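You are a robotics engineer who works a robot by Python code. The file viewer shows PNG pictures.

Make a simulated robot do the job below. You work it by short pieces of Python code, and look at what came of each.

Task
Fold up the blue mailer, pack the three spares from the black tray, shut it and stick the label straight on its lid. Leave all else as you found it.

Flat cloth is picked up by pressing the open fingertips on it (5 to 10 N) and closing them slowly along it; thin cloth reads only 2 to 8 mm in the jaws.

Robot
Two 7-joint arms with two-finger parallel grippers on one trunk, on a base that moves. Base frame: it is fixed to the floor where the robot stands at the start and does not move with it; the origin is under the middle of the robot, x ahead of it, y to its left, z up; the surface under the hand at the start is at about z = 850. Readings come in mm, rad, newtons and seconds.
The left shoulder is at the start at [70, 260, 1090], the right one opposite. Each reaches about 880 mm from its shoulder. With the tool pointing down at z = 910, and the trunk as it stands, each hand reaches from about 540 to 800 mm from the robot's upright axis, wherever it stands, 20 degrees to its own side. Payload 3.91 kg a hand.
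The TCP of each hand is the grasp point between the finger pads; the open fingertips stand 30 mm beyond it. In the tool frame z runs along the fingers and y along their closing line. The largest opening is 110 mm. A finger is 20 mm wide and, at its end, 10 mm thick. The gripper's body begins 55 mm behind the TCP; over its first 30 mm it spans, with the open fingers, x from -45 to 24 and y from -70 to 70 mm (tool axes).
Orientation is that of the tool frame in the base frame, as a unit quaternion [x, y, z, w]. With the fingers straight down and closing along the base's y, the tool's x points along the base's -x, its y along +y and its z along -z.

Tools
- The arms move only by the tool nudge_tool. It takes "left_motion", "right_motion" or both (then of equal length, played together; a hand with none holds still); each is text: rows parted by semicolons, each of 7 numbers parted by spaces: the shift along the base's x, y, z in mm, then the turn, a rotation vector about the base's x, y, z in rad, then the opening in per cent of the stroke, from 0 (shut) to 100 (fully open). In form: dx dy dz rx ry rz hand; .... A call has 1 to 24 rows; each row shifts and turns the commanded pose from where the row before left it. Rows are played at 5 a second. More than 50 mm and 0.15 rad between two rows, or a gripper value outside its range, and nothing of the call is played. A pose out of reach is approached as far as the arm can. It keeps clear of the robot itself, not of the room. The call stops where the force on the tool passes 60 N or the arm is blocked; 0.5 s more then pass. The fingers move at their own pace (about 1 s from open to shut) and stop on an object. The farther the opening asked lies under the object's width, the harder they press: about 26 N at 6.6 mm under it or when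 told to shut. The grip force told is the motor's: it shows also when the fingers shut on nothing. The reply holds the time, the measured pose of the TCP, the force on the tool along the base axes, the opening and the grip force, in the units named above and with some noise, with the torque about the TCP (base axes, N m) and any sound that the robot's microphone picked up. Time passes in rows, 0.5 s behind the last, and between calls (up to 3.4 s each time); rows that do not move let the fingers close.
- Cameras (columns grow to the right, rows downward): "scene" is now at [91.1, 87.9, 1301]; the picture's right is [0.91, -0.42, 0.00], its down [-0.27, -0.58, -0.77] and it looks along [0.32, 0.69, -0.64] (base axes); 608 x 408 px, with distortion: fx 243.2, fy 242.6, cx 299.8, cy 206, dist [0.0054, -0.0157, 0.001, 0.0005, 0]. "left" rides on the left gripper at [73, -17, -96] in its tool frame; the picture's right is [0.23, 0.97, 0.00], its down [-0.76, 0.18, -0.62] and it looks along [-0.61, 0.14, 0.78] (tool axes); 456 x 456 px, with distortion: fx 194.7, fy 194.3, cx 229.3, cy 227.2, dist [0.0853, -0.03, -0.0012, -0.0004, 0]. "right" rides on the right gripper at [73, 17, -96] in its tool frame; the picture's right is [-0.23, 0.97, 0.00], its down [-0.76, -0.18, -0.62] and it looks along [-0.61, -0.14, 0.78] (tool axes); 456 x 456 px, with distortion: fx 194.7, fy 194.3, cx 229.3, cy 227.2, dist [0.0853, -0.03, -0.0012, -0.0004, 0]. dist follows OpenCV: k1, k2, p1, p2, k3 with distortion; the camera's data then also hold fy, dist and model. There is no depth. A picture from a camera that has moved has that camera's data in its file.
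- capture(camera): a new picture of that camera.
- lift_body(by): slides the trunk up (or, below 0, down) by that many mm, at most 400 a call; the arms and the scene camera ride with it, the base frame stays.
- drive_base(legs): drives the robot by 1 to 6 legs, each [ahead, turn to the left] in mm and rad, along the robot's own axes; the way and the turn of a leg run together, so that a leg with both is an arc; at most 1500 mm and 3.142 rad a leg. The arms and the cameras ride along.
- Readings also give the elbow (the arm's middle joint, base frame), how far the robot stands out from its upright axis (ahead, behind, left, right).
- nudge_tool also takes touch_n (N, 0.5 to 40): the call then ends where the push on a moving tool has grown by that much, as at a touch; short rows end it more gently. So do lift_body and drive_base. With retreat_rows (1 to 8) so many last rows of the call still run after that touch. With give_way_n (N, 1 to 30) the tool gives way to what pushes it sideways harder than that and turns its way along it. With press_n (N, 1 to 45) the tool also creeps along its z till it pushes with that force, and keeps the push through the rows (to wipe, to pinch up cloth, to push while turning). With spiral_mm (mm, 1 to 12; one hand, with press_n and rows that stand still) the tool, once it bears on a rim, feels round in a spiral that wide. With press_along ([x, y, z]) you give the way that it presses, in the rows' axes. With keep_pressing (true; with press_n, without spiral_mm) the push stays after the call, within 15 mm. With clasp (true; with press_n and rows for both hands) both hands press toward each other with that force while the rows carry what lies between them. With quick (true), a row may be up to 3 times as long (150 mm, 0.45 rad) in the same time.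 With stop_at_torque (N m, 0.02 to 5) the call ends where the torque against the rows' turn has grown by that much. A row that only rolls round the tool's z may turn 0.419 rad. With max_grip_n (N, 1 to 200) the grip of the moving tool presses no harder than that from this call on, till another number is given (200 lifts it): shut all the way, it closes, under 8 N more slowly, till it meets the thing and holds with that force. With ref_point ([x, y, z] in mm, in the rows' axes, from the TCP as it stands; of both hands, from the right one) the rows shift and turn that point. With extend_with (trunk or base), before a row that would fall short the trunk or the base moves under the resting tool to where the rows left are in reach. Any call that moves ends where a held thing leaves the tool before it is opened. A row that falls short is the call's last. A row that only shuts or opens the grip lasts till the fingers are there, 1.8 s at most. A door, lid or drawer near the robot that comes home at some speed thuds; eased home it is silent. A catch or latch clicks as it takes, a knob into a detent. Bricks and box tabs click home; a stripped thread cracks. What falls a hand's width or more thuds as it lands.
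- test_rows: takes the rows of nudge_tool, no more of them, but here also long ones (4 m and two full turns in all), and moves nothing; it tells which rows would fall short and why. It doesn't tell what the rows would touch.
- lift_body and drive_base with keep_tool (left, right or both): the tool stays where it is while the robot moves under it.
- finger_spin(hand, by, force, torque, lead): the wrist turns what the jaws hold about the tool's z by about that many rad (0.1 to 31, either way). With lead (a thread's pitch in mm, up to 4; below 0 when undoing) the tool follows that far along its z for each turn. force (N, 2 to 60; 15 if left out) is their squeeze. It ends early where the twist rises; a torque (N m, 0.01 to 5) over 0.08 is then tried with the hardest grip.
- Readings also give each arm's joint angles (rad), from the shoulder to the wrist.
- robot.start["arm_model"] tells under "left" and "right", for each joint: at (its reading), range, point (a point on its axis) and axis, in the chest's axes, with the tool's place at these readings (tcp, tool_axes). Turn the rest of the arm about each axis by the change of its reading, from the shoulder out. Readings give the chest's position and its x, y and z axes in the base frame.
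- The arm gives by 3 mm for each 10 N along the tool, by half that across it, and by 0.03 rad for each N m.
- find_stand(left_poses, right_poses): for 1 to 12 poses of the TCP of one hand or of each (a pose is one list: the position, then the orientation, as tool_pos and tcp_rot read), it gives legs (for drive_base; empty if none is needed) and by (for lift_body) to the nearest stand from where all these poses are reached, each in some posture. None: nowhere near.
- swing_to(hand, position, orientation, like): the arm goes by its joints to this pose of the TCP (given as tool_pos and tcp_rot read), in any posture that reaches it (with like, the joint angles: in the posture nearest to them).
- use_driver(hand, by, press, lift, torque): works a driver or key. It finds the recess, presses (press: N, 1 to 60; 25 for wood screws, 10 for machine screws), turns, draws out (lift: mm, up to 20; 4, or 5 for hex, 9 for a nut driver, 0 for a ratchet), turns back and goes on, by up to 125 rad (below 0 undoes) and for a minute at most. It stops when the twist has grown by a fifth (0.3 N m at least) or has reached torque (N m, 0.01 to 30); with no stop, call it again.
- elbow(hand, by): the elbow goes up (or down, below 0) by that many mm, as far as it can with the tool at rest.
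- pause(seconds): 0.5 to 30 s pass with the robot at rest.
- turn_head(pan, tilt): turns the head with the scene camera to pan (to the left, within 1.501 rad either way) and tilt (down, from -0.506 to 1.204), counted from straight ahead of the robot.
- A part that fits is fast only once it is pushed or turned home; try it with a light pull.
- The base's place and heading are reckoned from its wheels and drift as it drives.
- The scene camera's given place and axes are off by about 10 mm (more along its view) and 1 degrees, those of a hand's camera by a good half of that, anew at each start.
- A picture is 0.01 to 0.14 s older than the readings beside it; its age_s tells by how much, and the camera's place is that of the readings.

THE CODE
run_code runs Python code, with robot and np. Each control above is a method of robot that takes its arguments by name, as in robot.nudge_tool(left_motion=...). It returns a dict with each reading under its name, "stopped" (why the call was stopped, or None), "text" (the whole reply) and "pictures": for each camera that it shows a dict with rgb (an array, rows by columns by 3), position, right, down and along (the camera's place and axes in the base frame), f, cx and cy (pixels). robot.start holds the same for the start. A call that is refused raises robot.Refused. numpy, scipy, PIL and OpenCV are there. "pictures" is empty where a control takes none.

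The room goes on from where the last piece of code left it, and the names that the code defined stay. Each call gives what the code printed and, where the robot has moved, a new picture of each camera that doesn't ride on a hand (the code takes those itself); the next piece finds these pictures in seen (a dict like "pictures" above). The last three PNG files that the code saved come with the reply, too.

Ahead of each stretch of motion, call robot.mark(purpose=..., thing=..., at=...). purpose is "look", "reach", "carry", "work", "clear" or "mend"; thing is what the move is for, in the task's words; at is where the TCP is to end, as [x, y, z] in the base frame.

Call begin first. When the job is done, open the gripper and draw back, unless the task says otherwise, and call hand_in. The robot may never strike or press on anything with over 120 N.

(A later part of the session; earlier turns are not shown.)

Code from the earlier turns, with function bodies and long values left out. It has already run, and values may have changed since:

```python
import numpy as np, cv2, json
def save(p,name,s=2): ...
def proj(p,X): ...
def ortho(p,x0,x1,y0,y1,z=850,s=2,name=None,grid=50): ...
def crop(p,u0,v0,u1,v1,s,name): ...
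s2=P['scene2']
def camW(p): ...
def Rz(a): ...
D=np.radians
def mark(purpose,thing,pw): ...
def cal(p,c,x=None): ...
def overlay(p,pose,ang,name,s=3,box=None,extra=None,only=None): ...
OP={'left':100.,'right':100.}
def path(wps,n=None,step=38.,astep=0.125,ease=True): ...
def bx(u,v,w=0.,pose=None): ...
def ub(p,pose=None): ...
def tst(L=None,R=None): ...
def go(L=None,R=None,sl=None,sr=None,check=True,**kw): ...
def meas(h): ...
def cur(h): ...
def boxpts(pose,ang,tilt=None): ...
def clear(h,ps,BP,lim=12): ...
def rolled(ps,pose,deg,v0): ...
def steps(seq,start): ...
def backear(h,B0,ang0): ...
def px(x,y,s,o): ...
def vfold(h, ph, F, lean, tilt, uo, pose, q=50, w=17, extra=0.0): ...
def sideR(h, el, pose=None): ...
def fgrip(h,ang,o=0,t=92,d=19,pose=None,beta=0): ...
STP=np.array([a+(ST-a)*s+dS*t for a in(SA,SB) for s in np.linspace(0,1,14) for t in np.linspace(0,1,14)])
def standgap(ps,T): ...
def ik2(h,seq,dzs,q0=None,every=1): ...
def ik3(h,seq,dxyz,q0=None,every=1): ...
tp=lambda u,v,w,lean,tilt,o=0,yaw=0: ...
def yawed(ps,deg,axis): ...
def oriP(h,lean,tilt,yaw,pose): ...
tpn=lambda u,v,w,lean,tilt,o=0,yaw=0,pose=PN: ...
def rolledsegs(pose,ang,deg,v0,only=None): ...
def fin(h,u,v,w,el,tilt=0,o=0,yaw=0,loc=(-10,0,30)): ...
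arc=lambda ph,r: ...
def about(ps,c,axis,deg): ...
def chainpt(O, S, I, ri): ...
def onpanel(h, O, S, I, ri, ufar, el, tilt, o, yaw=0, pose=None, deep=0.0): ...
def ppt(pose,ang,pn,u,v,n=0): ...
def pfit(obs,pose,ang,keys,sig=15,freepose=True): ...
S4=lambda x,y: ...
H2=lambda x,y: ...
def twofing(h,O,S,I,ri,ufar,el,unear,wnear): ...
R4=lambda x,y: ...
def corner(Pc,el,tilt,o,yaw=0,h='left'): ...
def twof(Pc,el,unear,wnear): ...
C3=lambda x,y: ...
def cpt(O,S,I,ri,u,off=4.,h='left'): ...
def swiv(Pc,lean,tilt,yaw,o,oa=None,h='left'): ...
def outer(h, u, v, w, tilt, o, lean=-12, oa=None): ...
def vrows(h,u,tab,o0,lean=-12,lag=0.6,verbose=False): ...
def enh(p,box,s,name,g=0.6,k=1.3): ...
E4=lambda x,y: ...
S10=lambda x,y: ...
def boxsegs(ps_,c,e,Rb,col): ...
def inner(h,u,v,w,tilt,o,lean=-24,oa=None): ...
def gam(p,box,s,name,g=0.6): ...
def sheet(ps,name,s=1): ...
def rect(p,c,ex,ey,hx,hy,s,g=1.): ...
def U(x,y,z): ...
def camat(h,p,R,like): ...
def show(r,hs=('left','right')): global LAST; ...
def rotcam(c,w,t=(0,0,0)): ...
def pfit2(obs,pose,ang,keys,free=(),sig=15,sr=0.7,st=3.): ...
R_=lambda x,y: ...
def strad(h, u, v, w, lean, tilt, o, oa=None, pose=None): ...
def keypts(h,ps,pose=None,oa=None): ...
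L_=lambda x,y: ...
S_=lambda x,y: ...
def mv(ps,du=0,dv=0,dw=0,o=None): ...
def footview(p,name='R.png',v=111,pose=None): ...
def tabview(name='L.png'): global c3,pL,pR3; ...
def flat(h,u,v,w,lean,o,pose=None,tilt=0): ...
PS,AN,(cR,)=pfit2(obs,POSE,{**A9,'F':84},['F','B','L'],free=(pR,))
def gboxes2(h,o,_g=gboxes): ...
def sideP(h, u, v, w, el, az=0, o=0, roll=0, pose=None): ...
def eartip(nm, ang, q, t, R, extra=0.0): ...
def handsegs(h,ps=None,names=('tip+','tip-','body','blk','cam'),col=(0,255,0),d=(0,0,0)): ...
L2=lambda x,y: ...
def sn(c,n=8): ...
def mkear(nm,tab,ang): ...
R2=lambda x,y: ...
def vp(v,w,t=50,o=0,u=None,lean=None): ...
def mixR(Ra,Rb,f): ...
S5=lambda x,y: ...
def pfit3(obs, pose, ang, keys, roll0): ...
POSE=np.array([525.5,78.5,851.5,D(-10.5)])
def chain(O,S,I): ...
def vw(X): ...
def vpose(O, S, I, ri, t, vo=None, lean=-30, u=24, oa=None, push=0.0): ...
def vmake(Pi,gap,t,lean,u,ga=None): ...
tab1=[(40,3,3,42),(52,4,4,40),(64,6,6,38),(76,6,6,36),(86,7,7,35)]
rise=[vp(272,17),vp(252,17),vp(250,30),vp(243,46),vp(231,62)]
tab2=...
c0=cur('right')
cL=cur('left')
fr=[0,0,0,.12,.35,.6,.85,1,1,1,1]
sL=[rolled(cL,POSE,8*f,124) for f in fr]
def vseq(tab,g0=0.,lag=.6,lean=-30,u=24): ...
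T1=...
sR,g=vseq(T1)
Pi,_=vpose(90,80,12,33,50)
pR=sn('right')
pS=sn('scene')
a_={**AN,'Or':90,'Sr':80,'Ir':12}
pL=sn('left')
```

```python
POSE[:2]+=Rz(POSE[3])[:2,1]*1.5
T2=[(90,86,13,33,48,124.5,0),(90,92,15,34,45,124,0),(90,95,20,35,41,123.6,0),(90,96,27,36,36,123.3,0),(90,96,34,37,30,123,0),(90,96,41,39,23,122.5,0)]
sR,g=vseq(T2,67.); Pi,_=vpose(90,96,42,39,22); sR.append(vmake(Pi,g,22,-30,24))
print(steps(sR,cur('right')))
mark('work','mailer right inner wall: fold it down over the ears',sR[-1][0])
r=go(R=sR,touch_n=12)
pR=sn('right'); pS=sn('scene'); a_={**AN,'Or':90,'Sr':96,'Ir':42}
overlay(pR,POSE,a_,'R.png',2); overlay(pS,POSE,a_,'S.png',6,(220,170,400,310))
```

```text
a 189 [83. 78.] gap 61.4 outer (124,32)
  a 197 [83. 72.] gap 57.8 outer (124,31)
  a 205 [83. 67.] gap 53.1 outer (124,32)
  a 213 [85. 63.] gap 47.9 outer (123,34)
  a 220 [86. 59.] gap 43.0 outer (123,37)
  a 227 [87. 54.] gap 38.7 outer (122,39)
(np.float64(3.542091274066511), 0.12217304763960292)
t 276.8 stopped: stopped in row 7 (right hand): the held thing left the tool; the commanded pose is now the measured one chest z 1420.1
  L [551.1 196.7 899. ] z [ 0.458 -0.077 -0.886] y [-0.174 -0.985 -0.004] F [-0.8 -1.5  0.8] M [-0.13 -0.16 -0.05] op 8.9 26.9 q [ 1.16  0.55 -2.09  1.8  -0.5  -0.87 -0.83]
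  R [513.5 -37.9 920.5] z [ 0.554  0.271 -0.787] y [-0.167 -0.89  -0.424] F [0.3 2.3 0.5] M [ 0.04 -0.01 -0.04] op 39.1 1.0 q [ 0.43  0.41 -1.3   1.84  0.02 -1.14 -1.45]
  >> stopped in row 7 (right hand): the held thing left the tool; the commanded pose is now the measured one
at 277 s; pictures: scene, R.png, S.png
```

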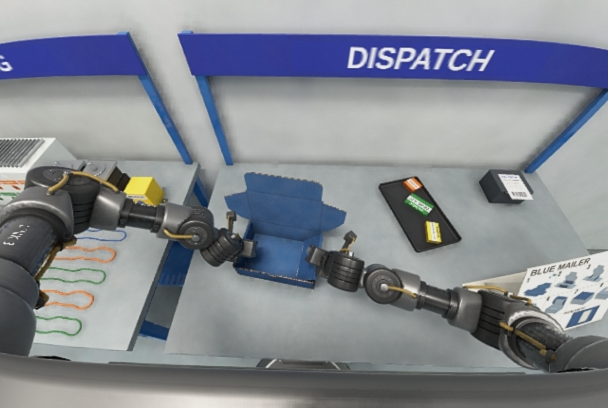

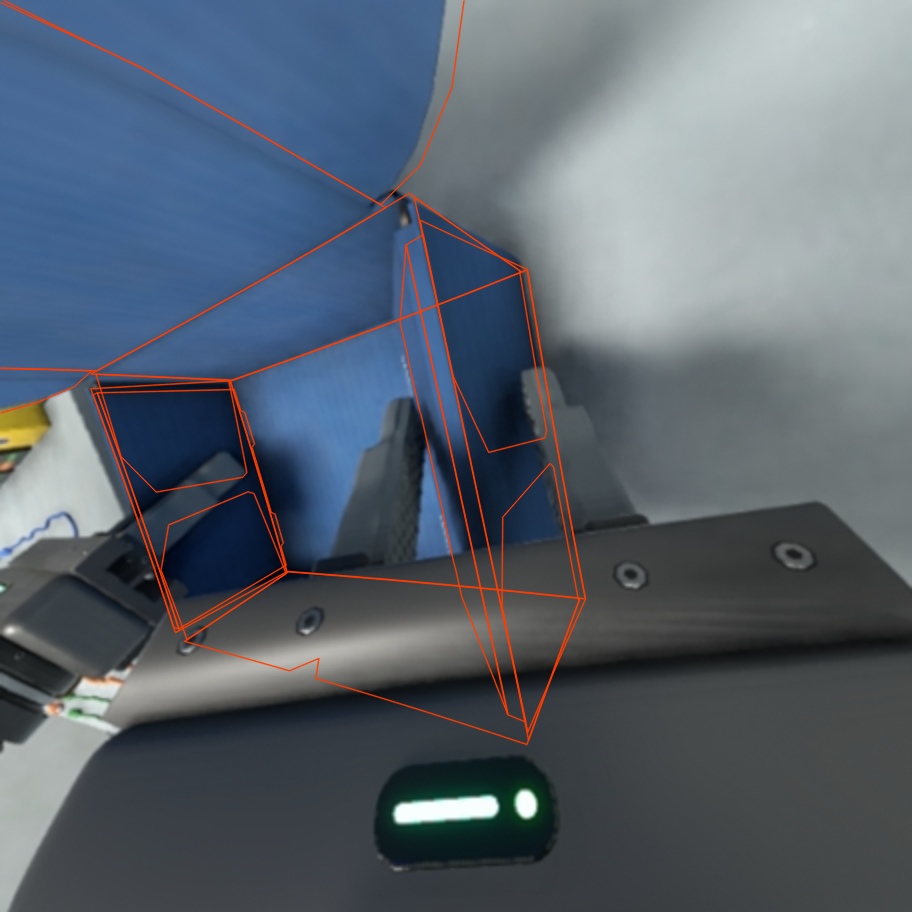

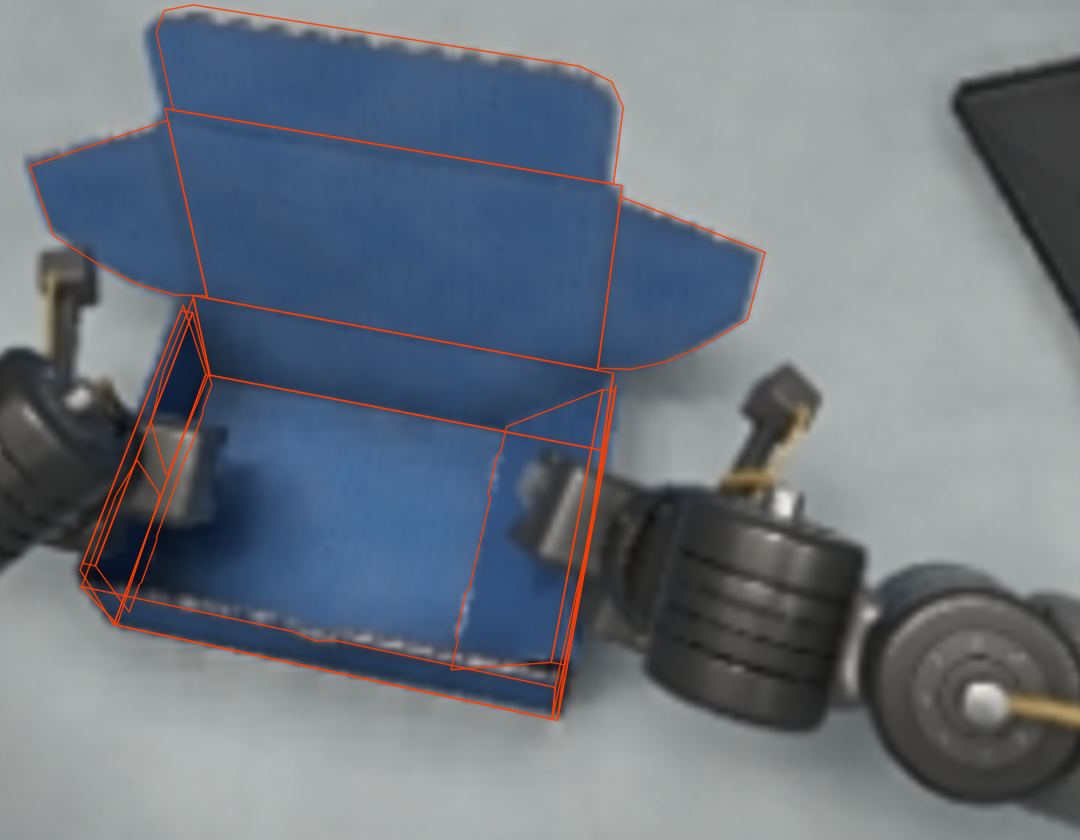

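```python
OP['right']=38.7/1.1
T3=[(90,95,46,40,18,122,0),(90,95,53,42,12,121.5,0),(90,94,61,45,6,121,0),(90,91,70,48,0,120.8,0),(90,87,79,51,-5,124.6,0),(90,82,88,54,-10,129.5,0),(90,77,97,56,-14,134,0)]
sR,g=vseq(T3,38.7)
print(steps(sR,cur('right'))); print(keypts('right',sR[-1]))
print(tst(None,sR)); q=ik3('right',sR,[0,0,0],every=2)
```

```text
a 231 [88. 52.] gap 35.3 outer (121,41)
  a 238 [90. 47.] gap 31.9 outer (121,40)
  a 245 [93. 42.] gap 28.4 outer (121,39)
  a 251 [96. 38.] gap 25.0 outer (121,38)
  a 256 [98. 34.] gap 25.0 outer (123,36)
  a 260 [101.  30.] gap 29.0 outer (130,36)
  a 264 [104.  28.] gap 29.0 outer (132,35)
(np.float64(5.219247116586581), 0.12282726298049784)
tip [ 15.3 105.4  23.5] low 21.1 | blk@I [-61.5  90.6] blkIn [-61.  85.  83.] | rail@I [-39.3  94.3] | outer@top [ -1.4 121.7  78. ]
every row is in reach
   0 [514. -33. 922.] q [ 0.45  0.35 -1.3   1.83 -0.03 -1.29 -1.48] err 0.0 0.000 elbow [ 316. -362. 1095.] wrist [ 411.  -66. 1078.] stand 187
   2 [514. -30. 918.] q [ 0.47  0.26 -1.29  1.76 -0.1  -1.5  -1.53] err 0.0 0.000 elbow [ 326. -327. 1091.] wrist [ 418.  -30. 1081.] stand 210
   4 [515. -28. 912.] q [ 0.49  0.17 -1.3   1.66 -0.14 -1.65 -1.58] err 0.0 0.000 elbow [ 336. -294. 1091.] wrist [ 424.    3. 1076.] stand 235
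   6 [514. -32. 909.] q [ 0.51  0.12 -1.32  1.58 -0.17 -1.76 -1.62] err 0.0 0.000 elbow [ 342. -272. 1093.] wrist [ 428.   25. 1068.] stand 253
at 277 s; pictures: scene
```

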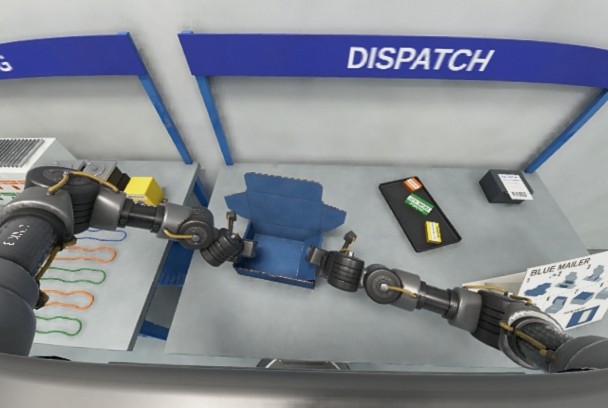

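```python
sR=sR[:4]+[outer('right',24,124.4,36,-5,25/1.1,-30),outer('right',24,128.3,34,-10,25/1.1,-30.5),outer('right',24,132,32,-14,25/1.1,-31)]
print(steps(sR,cur('right'))); print(keypts('right',sR[-1]))
cL=cur('left'); sL=[mv(cL,0,0,-2,o=0),mv(cL,0,0,-4,o=0),mv(cL,0,0,-5,o=0)]
r=go(L=sL,R=sR)
pR=sn('right'); pS=sn('scene'); a_={**AN,'Or':90,'Sr':78,'Ir':98}
overlay(pR,POSE,a_,'R.png',2); save(pR,'S.png'); pL=sn('left'); save(pL,'L.png')
```

```text
(np.float64(5.219247116586581), 0.12282726298049784)
tip [ 15.4 109.   21. ] low 18.5 | blk@I [-62.5  85.8] blkIn [-62.  87.  79.] | rail@I [-40.4  89.9] | outer@top [ -4.5 120.5  78. ]
t 278.9 stopped: None chest z 1421.9
  L [551.3 196.6 898.9] z [ 0.454 -0.076 -0.888] y [-0.172 -0.985 -0.004] F [ 0.9  0.2 18.3] M [0.11 0.81 0.04] op 8.9 26.1 q [ 1.16  0.55 -2.09  1.79 -0.51 -0.86 -0.83]
  R [514.5 -27.1 913.7] z [ 0.488 -0.256 -0.835] y [-0.171 -0.966  0.196] F [ 4.8  8.8 20.2] M [ 1.42 -0.21  0.53] op 31.5 18.3 q [ 0.52  0.13 -1.35  1.6  -0.18 -1.73 -1.56]
at 279 s; pictures: scene, R.png, S.png, L.png
```

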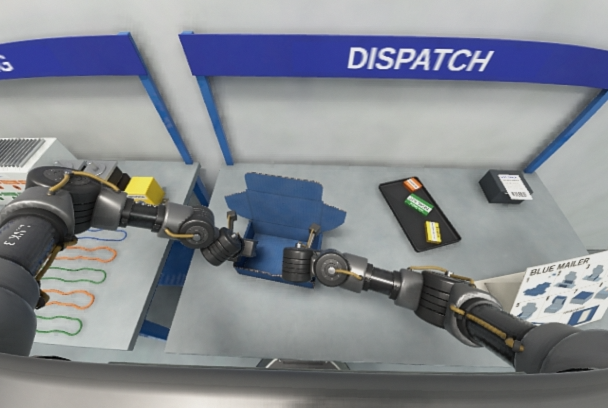

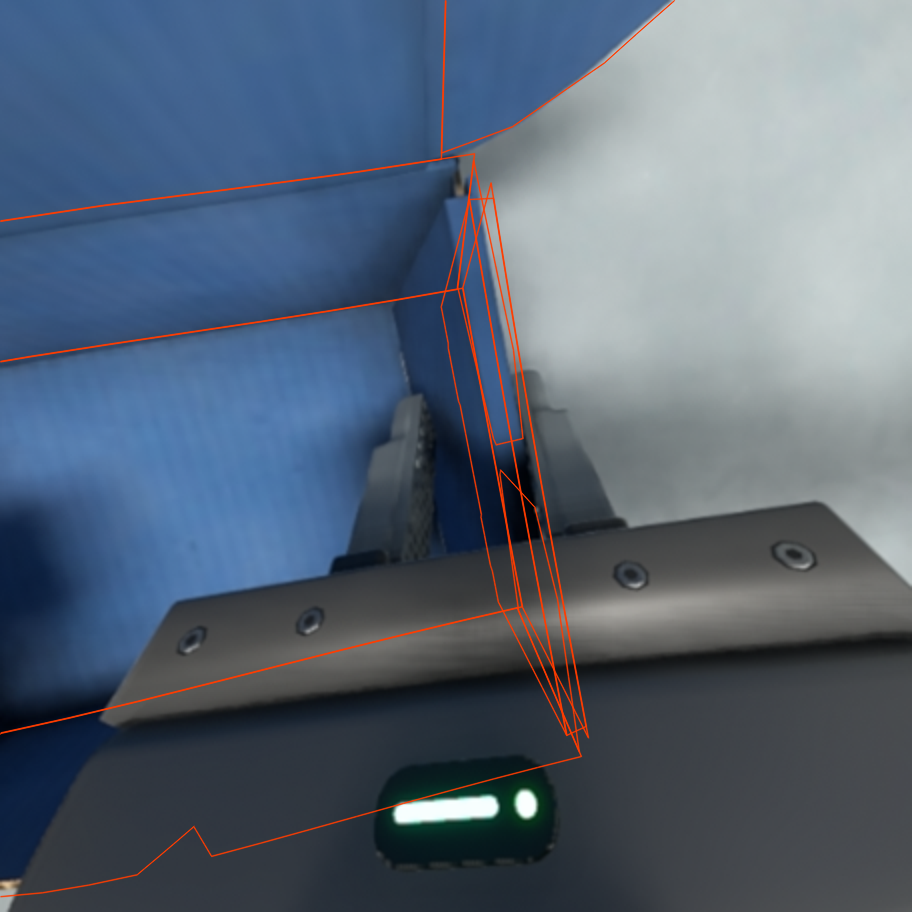

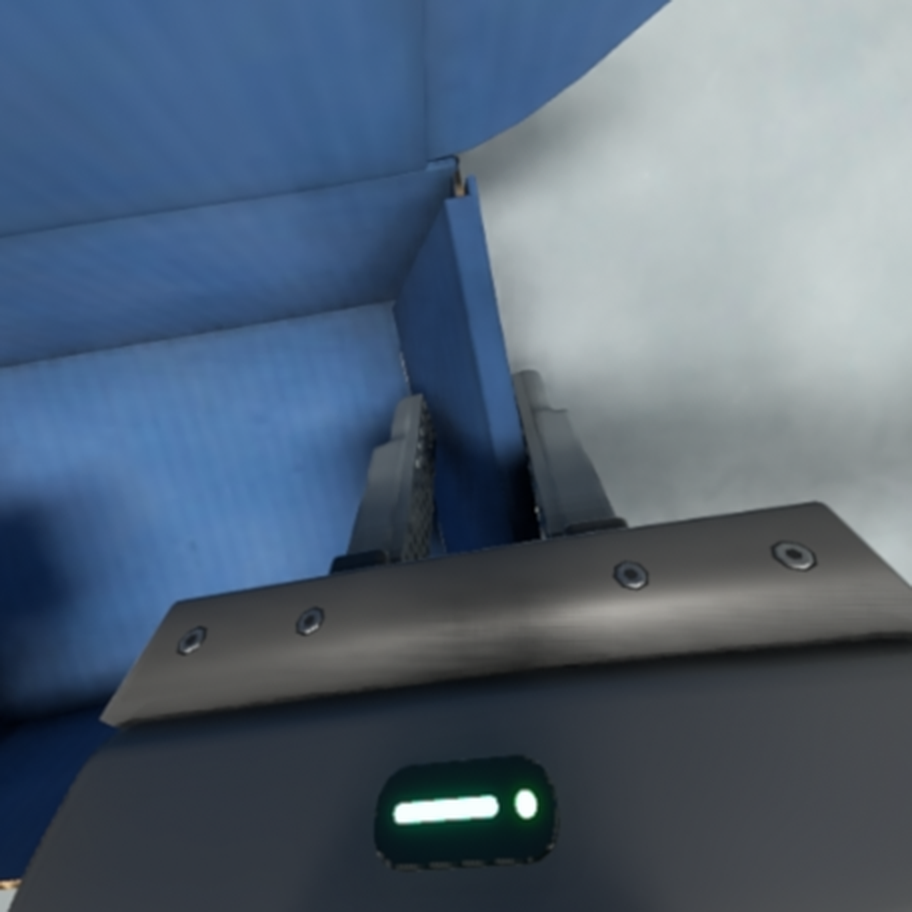

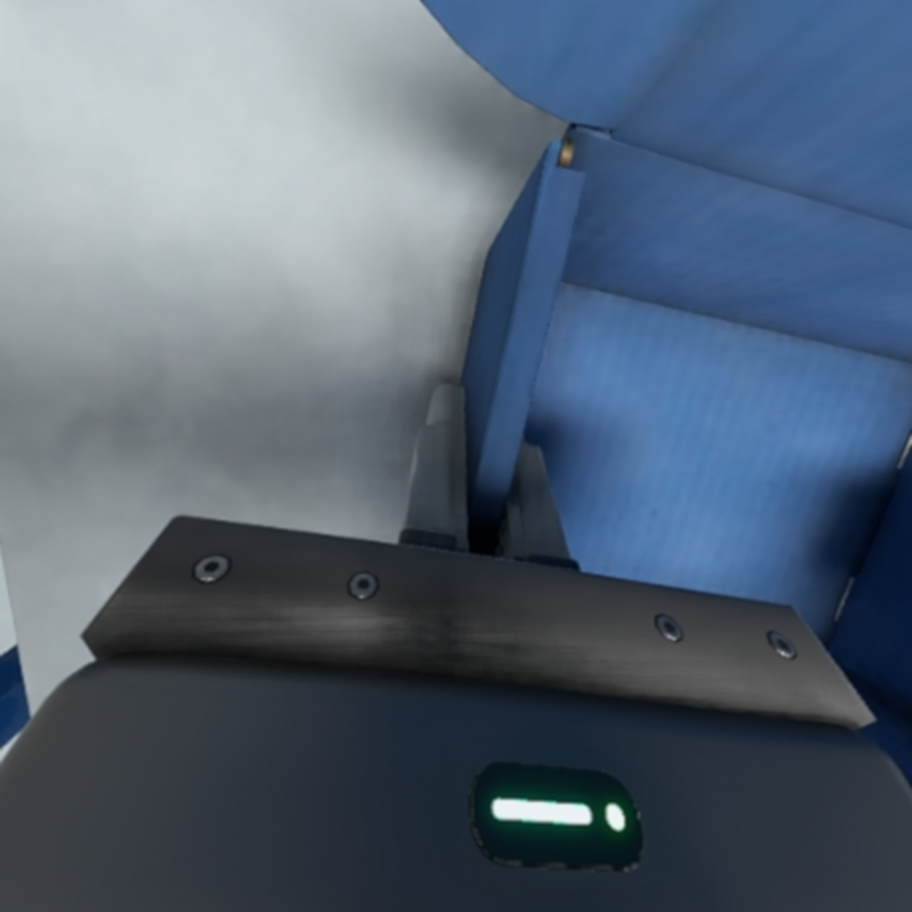

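```python
c0=cur('right'); o_=OP['right']
seq=[mv(c0,0,0,4,o=o_),mv(c0,0,0,8,o=o_),mv(c0,0,0,10,o=0),mv(c0,0,0,10,o=0),mv(c0,0,0,10,o=0),mv(c0,0,0,10,o=0)]
mark('work','mailer right inner wall: press it out against the ears',meas('right')[0])
r=go(R=seq)
pR=sn('right',16); save(pR,'R.png'); pL=sn('left',16); gam(pL,(376,170,456,350),6,'L.png',0.6)
print(keypts('right',meas('right'),POSE,LAST['right_opening']/1.1))
```

```text
t 280.3 stopped: None chest z 1421.0
  L [550.8 196.  898.6] z [ 0.455 -0.077 -0.887] y [-0.174 -0.985 -0.004] F [ 0.3  1.4 17.5] M [0.16 0.94 0.1 ] op 8.9 26.2 q [ 1.16  0.55 -2.09  1.79 -0.51 -0.86 -0.83]
  R [512.8 -33.1 917.4] z [ 0.48  -0.274 -0.833] y [-0.175 -0.961  0.215] F [-1.5 -3.8  5.7] M [ 1.04 -0.16  0.37] op 17.3 26.3 q [ 0.52  0.13 -1.33  1.62 -0.19 -1.76 -1.58]
tip [ 15.  111.7  33.9] low 31.8 | blk@I [-63.4  97. ] blkIn [-63.  88.  91.] | rail@I [-41.3 101.2] | outer@top [  1.5 119.7  78. ]
at 280 s; pictures: scene, R.png, L.png
```

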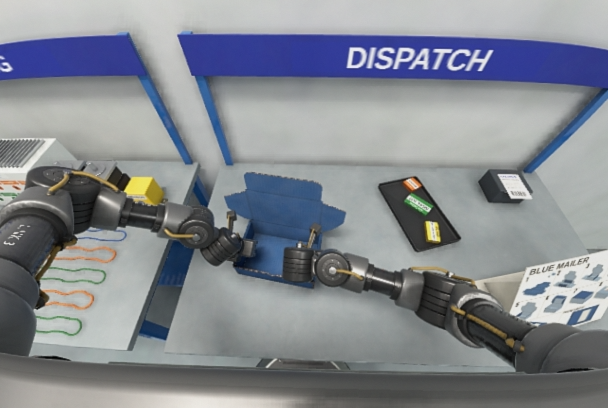

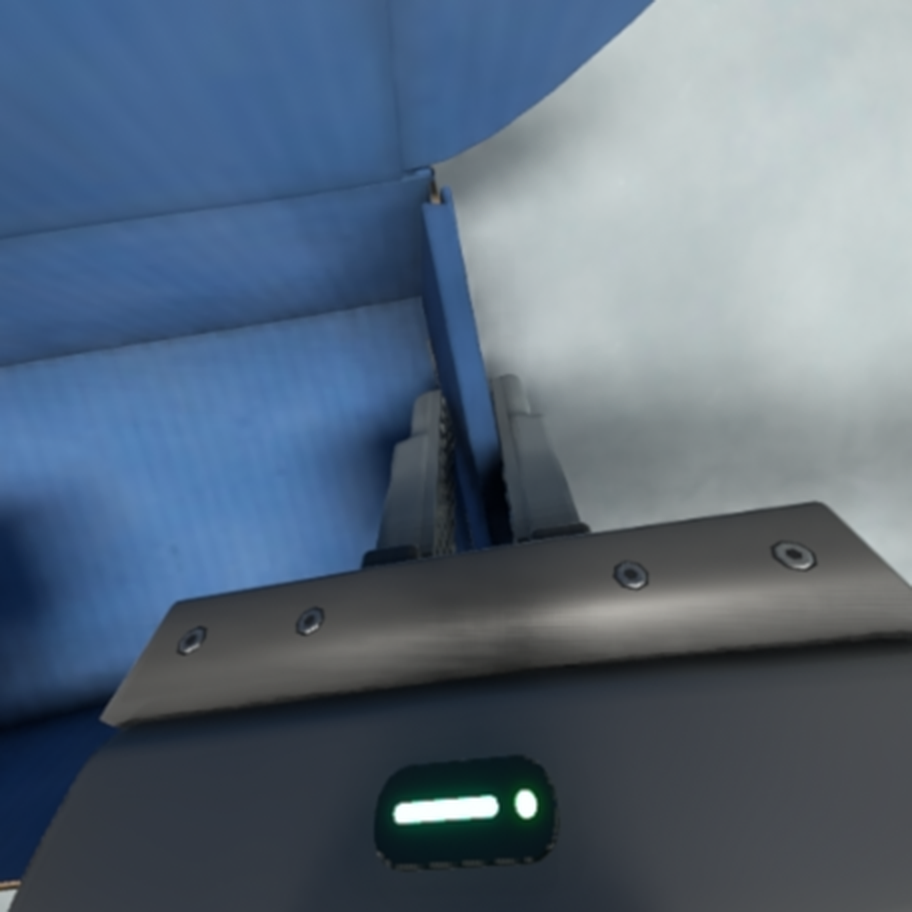

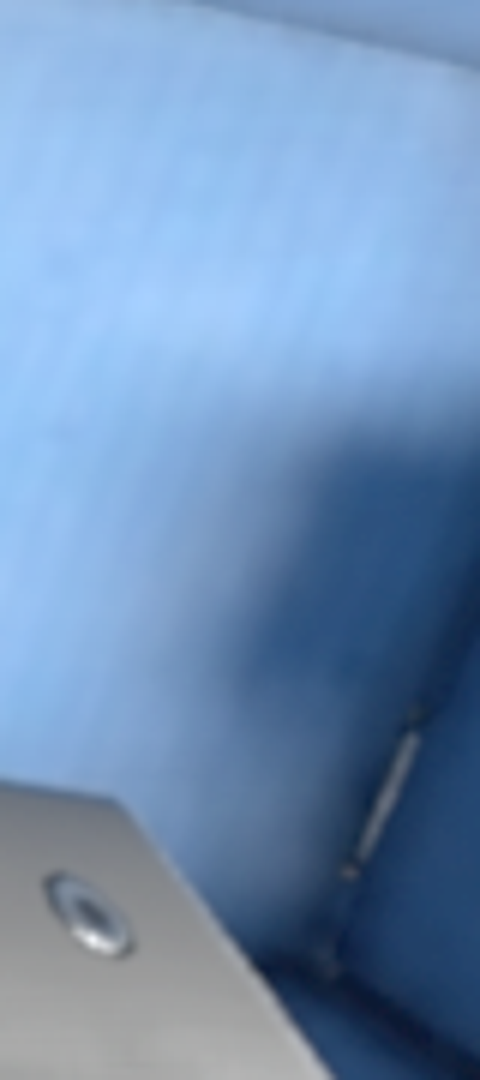

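```python
c0=cur('right')
seq=[mv(c0,0,-2,-1,o=0),mv(c0,0,-3.5,-4,o=0),mv(c0,0,-5,-8,o=0),mv(c0,0,-6,-12,o=0),mv(c0,0,-7,-15,o=0)]; seq+=[seq[-1]]*8
mark('work','mailer right wall: press its top down so that the tabs drop in',meas('right')[0]+[0,0,-17])
r=go(R=seq,press_n=45,press_along=[0,0,-1],max_grip_n=14)
pR=sn('right',16); save(pR,'R.png'); pL=sn('left',16); gam(pL,(376,170,456,350),6,'L.png',0.6)
print(keypts('right',meas('right'),POSE,LAST['right_opening']/1.1))
```

```text
t 283.0 stopped: None chest z 1421.0
  L [550.7 196.3 898.5] z [ 0.455 -0.076 -0.887] y [-0.172 -0.985 -0.004] F [ 5.4 -1.  13. ] M [-0.04  0.49 -0.09] op 8.9 25.8 q [ 1.16  0.55 -2.09  1.78 -0.51 -0.86 -0.83]
  R [510.  -34.8 897.9] z [ 0.451 -0.265 -0.853] y [-0.172 -0.963  0.208] F [-1.9  3.3 45.1] M [0.93 1.16 0.05] op 21.0 13.9 q [ 0.49  0.13 -1.3   1.56 -0.2  -1.7  -1.59]
  >> heard: click, click
tip [ 11.4 111.8  13.8] low 11.8 | blk@I [-64.7  79.5] blkIn [-65.  90.  74.] | rail@I [-42.5  83. ] | outer@top [-11.5 119.8  78. ]
at 283 s; pictures: scene, R.png, L.png
```

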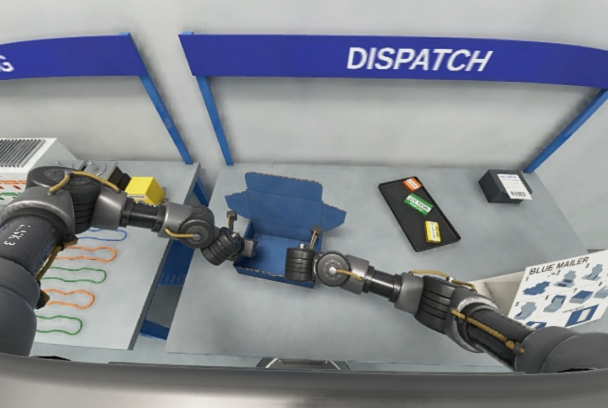

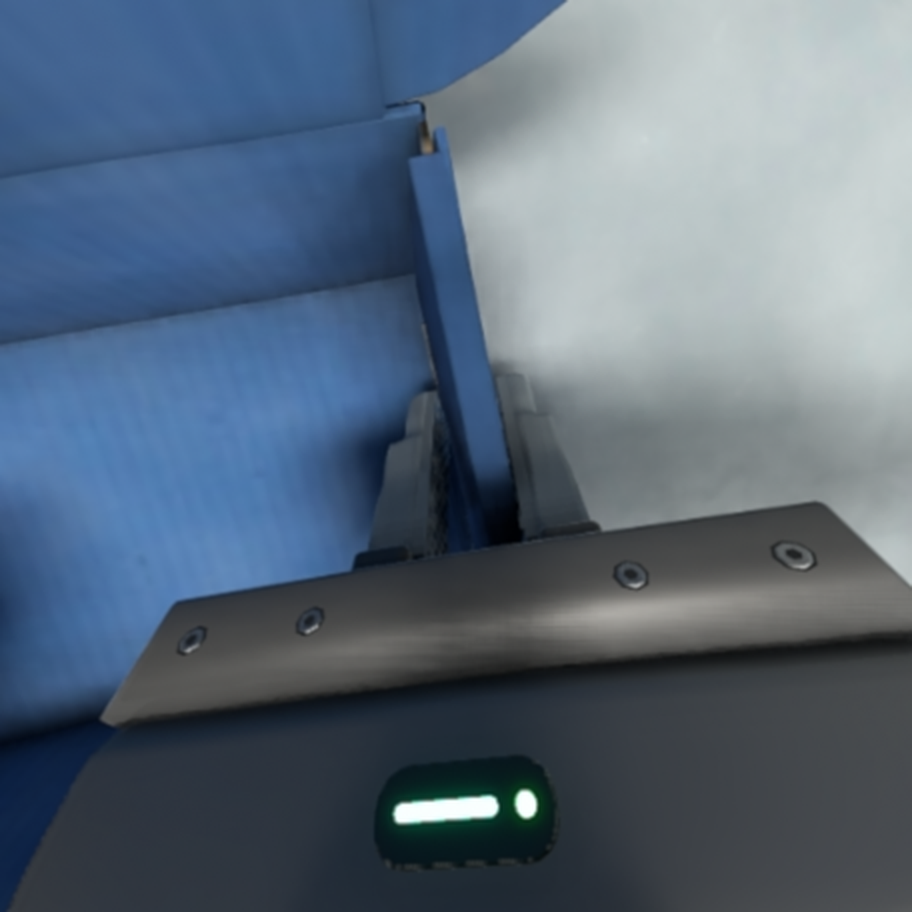

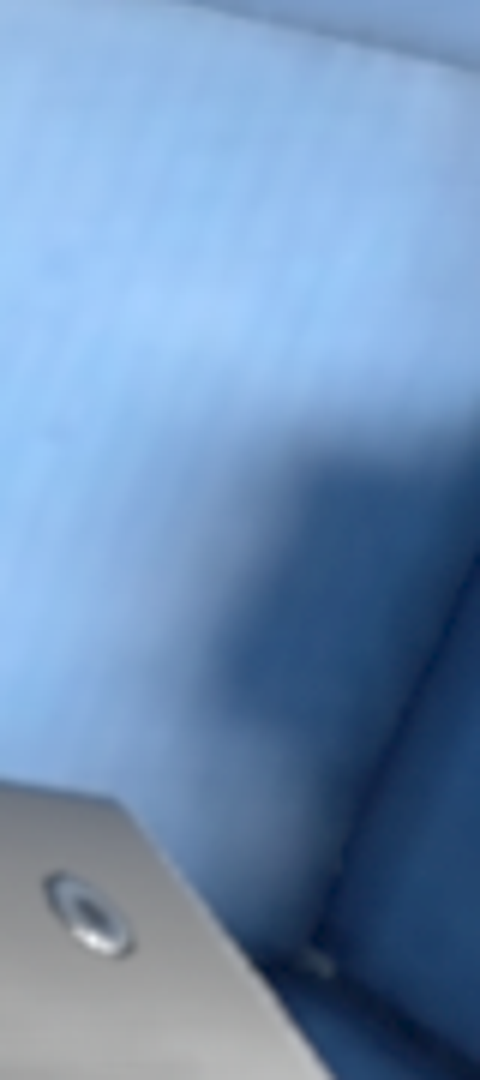

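```python
pS=sn('scene',30)
crop(pS,365,165,475,265,10,'S.png'); crop(pS,455,155,608,370,5,'R.png')
print(STP.min(0),STP.max(0),len(STP)); print(LAST['stands out'])
```

```text
(p, x0, x1, y0, y1, z=850, s=2, name=None, grid=50)
[ 305.   -846.75  850.  ] [ 552.6 -485.  1085. ] 392
[510.0, 284.0, 511.0, 347.0]
at 283 s; pictures: S.png, R.png
```

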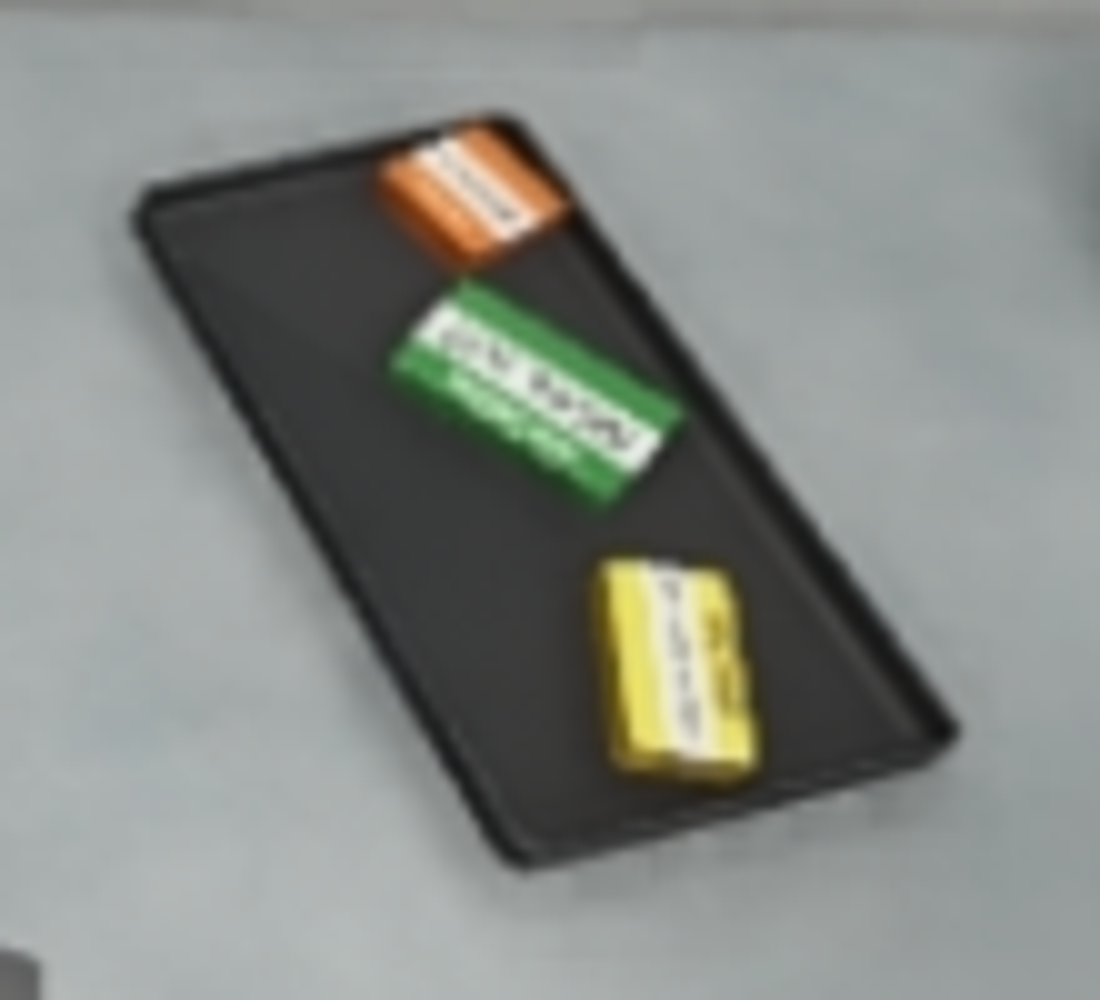

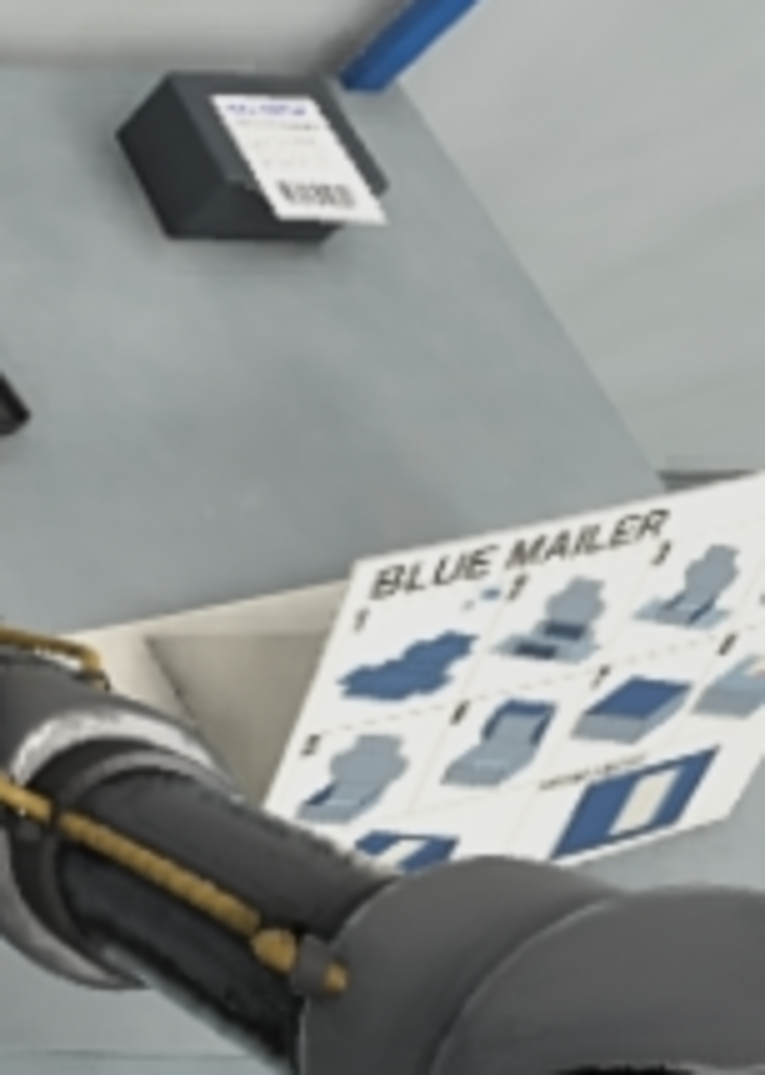

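```python
s2W=cal(camW(s2),'scene'); print(s2W['position'],s2W['along'], pS['position'])
save(s2W,'L.png',2)
ortho(pS,560,960,-600,-230,z=875,s=2.5,name='S.png')
print(np.round(proj(s2W,np.array([[665,-445,870],[785,-425,870],[890,-420,870],[850,-750,945]]))))
```

```text
[ 120.118 -500.655 1298.463] [ 0.669 -0.356 -0.653] [ 206.8      5.799 1606.897]
[[181. 218.]
 [168. 195.]
 [162. 178.]
 [262. 138.]]
at 283 s; pictures: L.png, S.png
```

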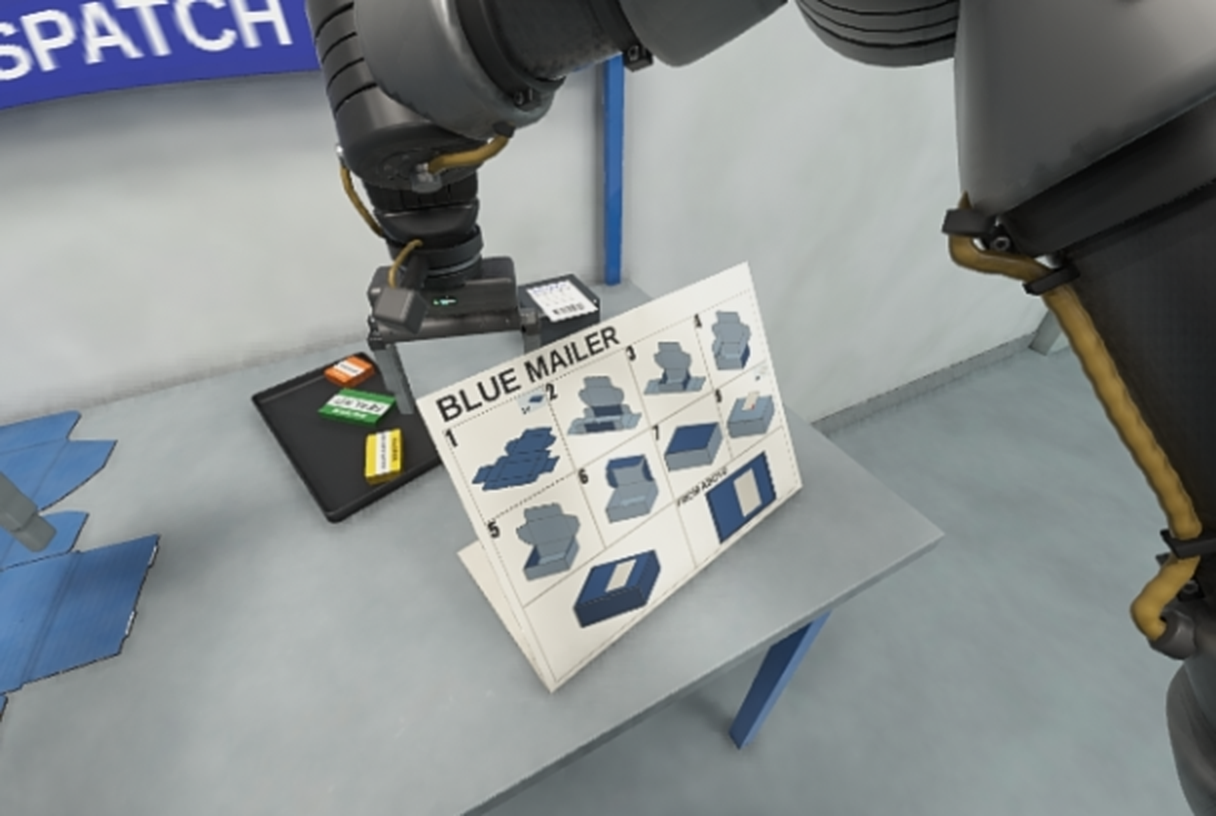

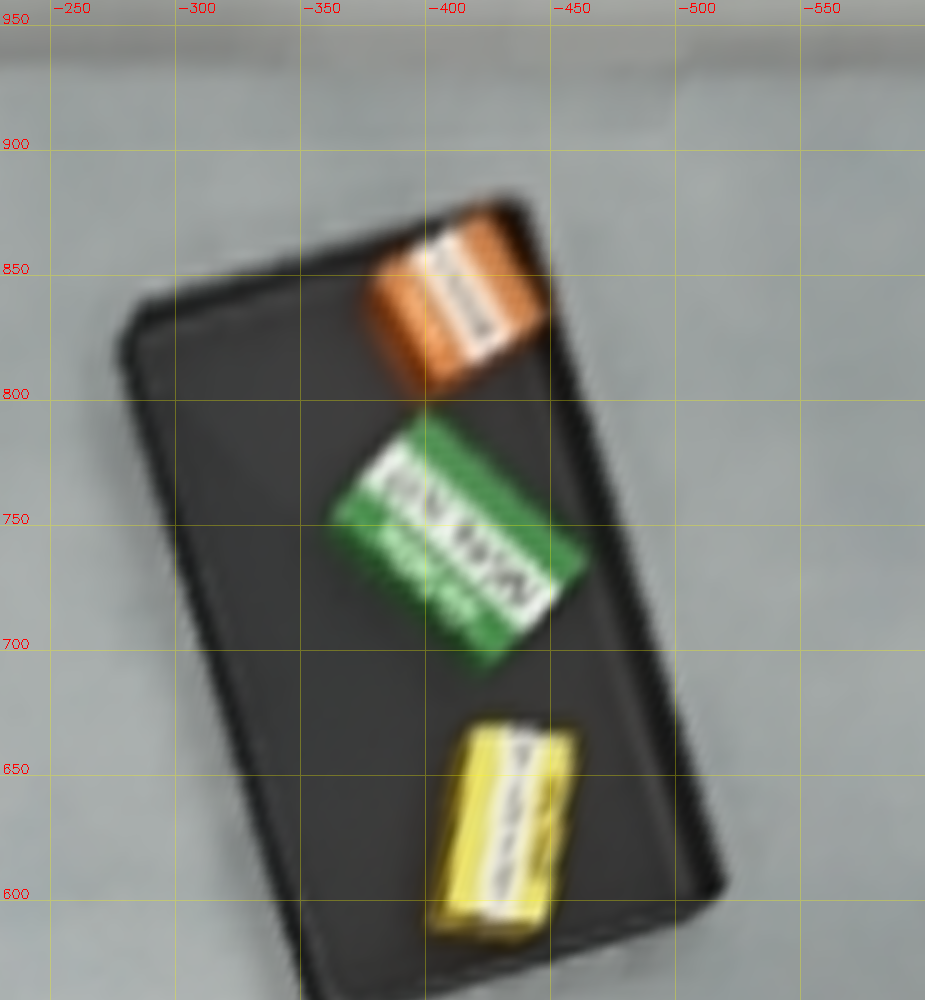

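```python
crop(s2W,120,165,230,265,10,'L.png'); crop(s2W,250,125,310,175,16,'R.png'); crop(pS,470,160,540,210,16,'S.png')
```

```text
at 283 s; pictures: L.png, R.png, S.png
```

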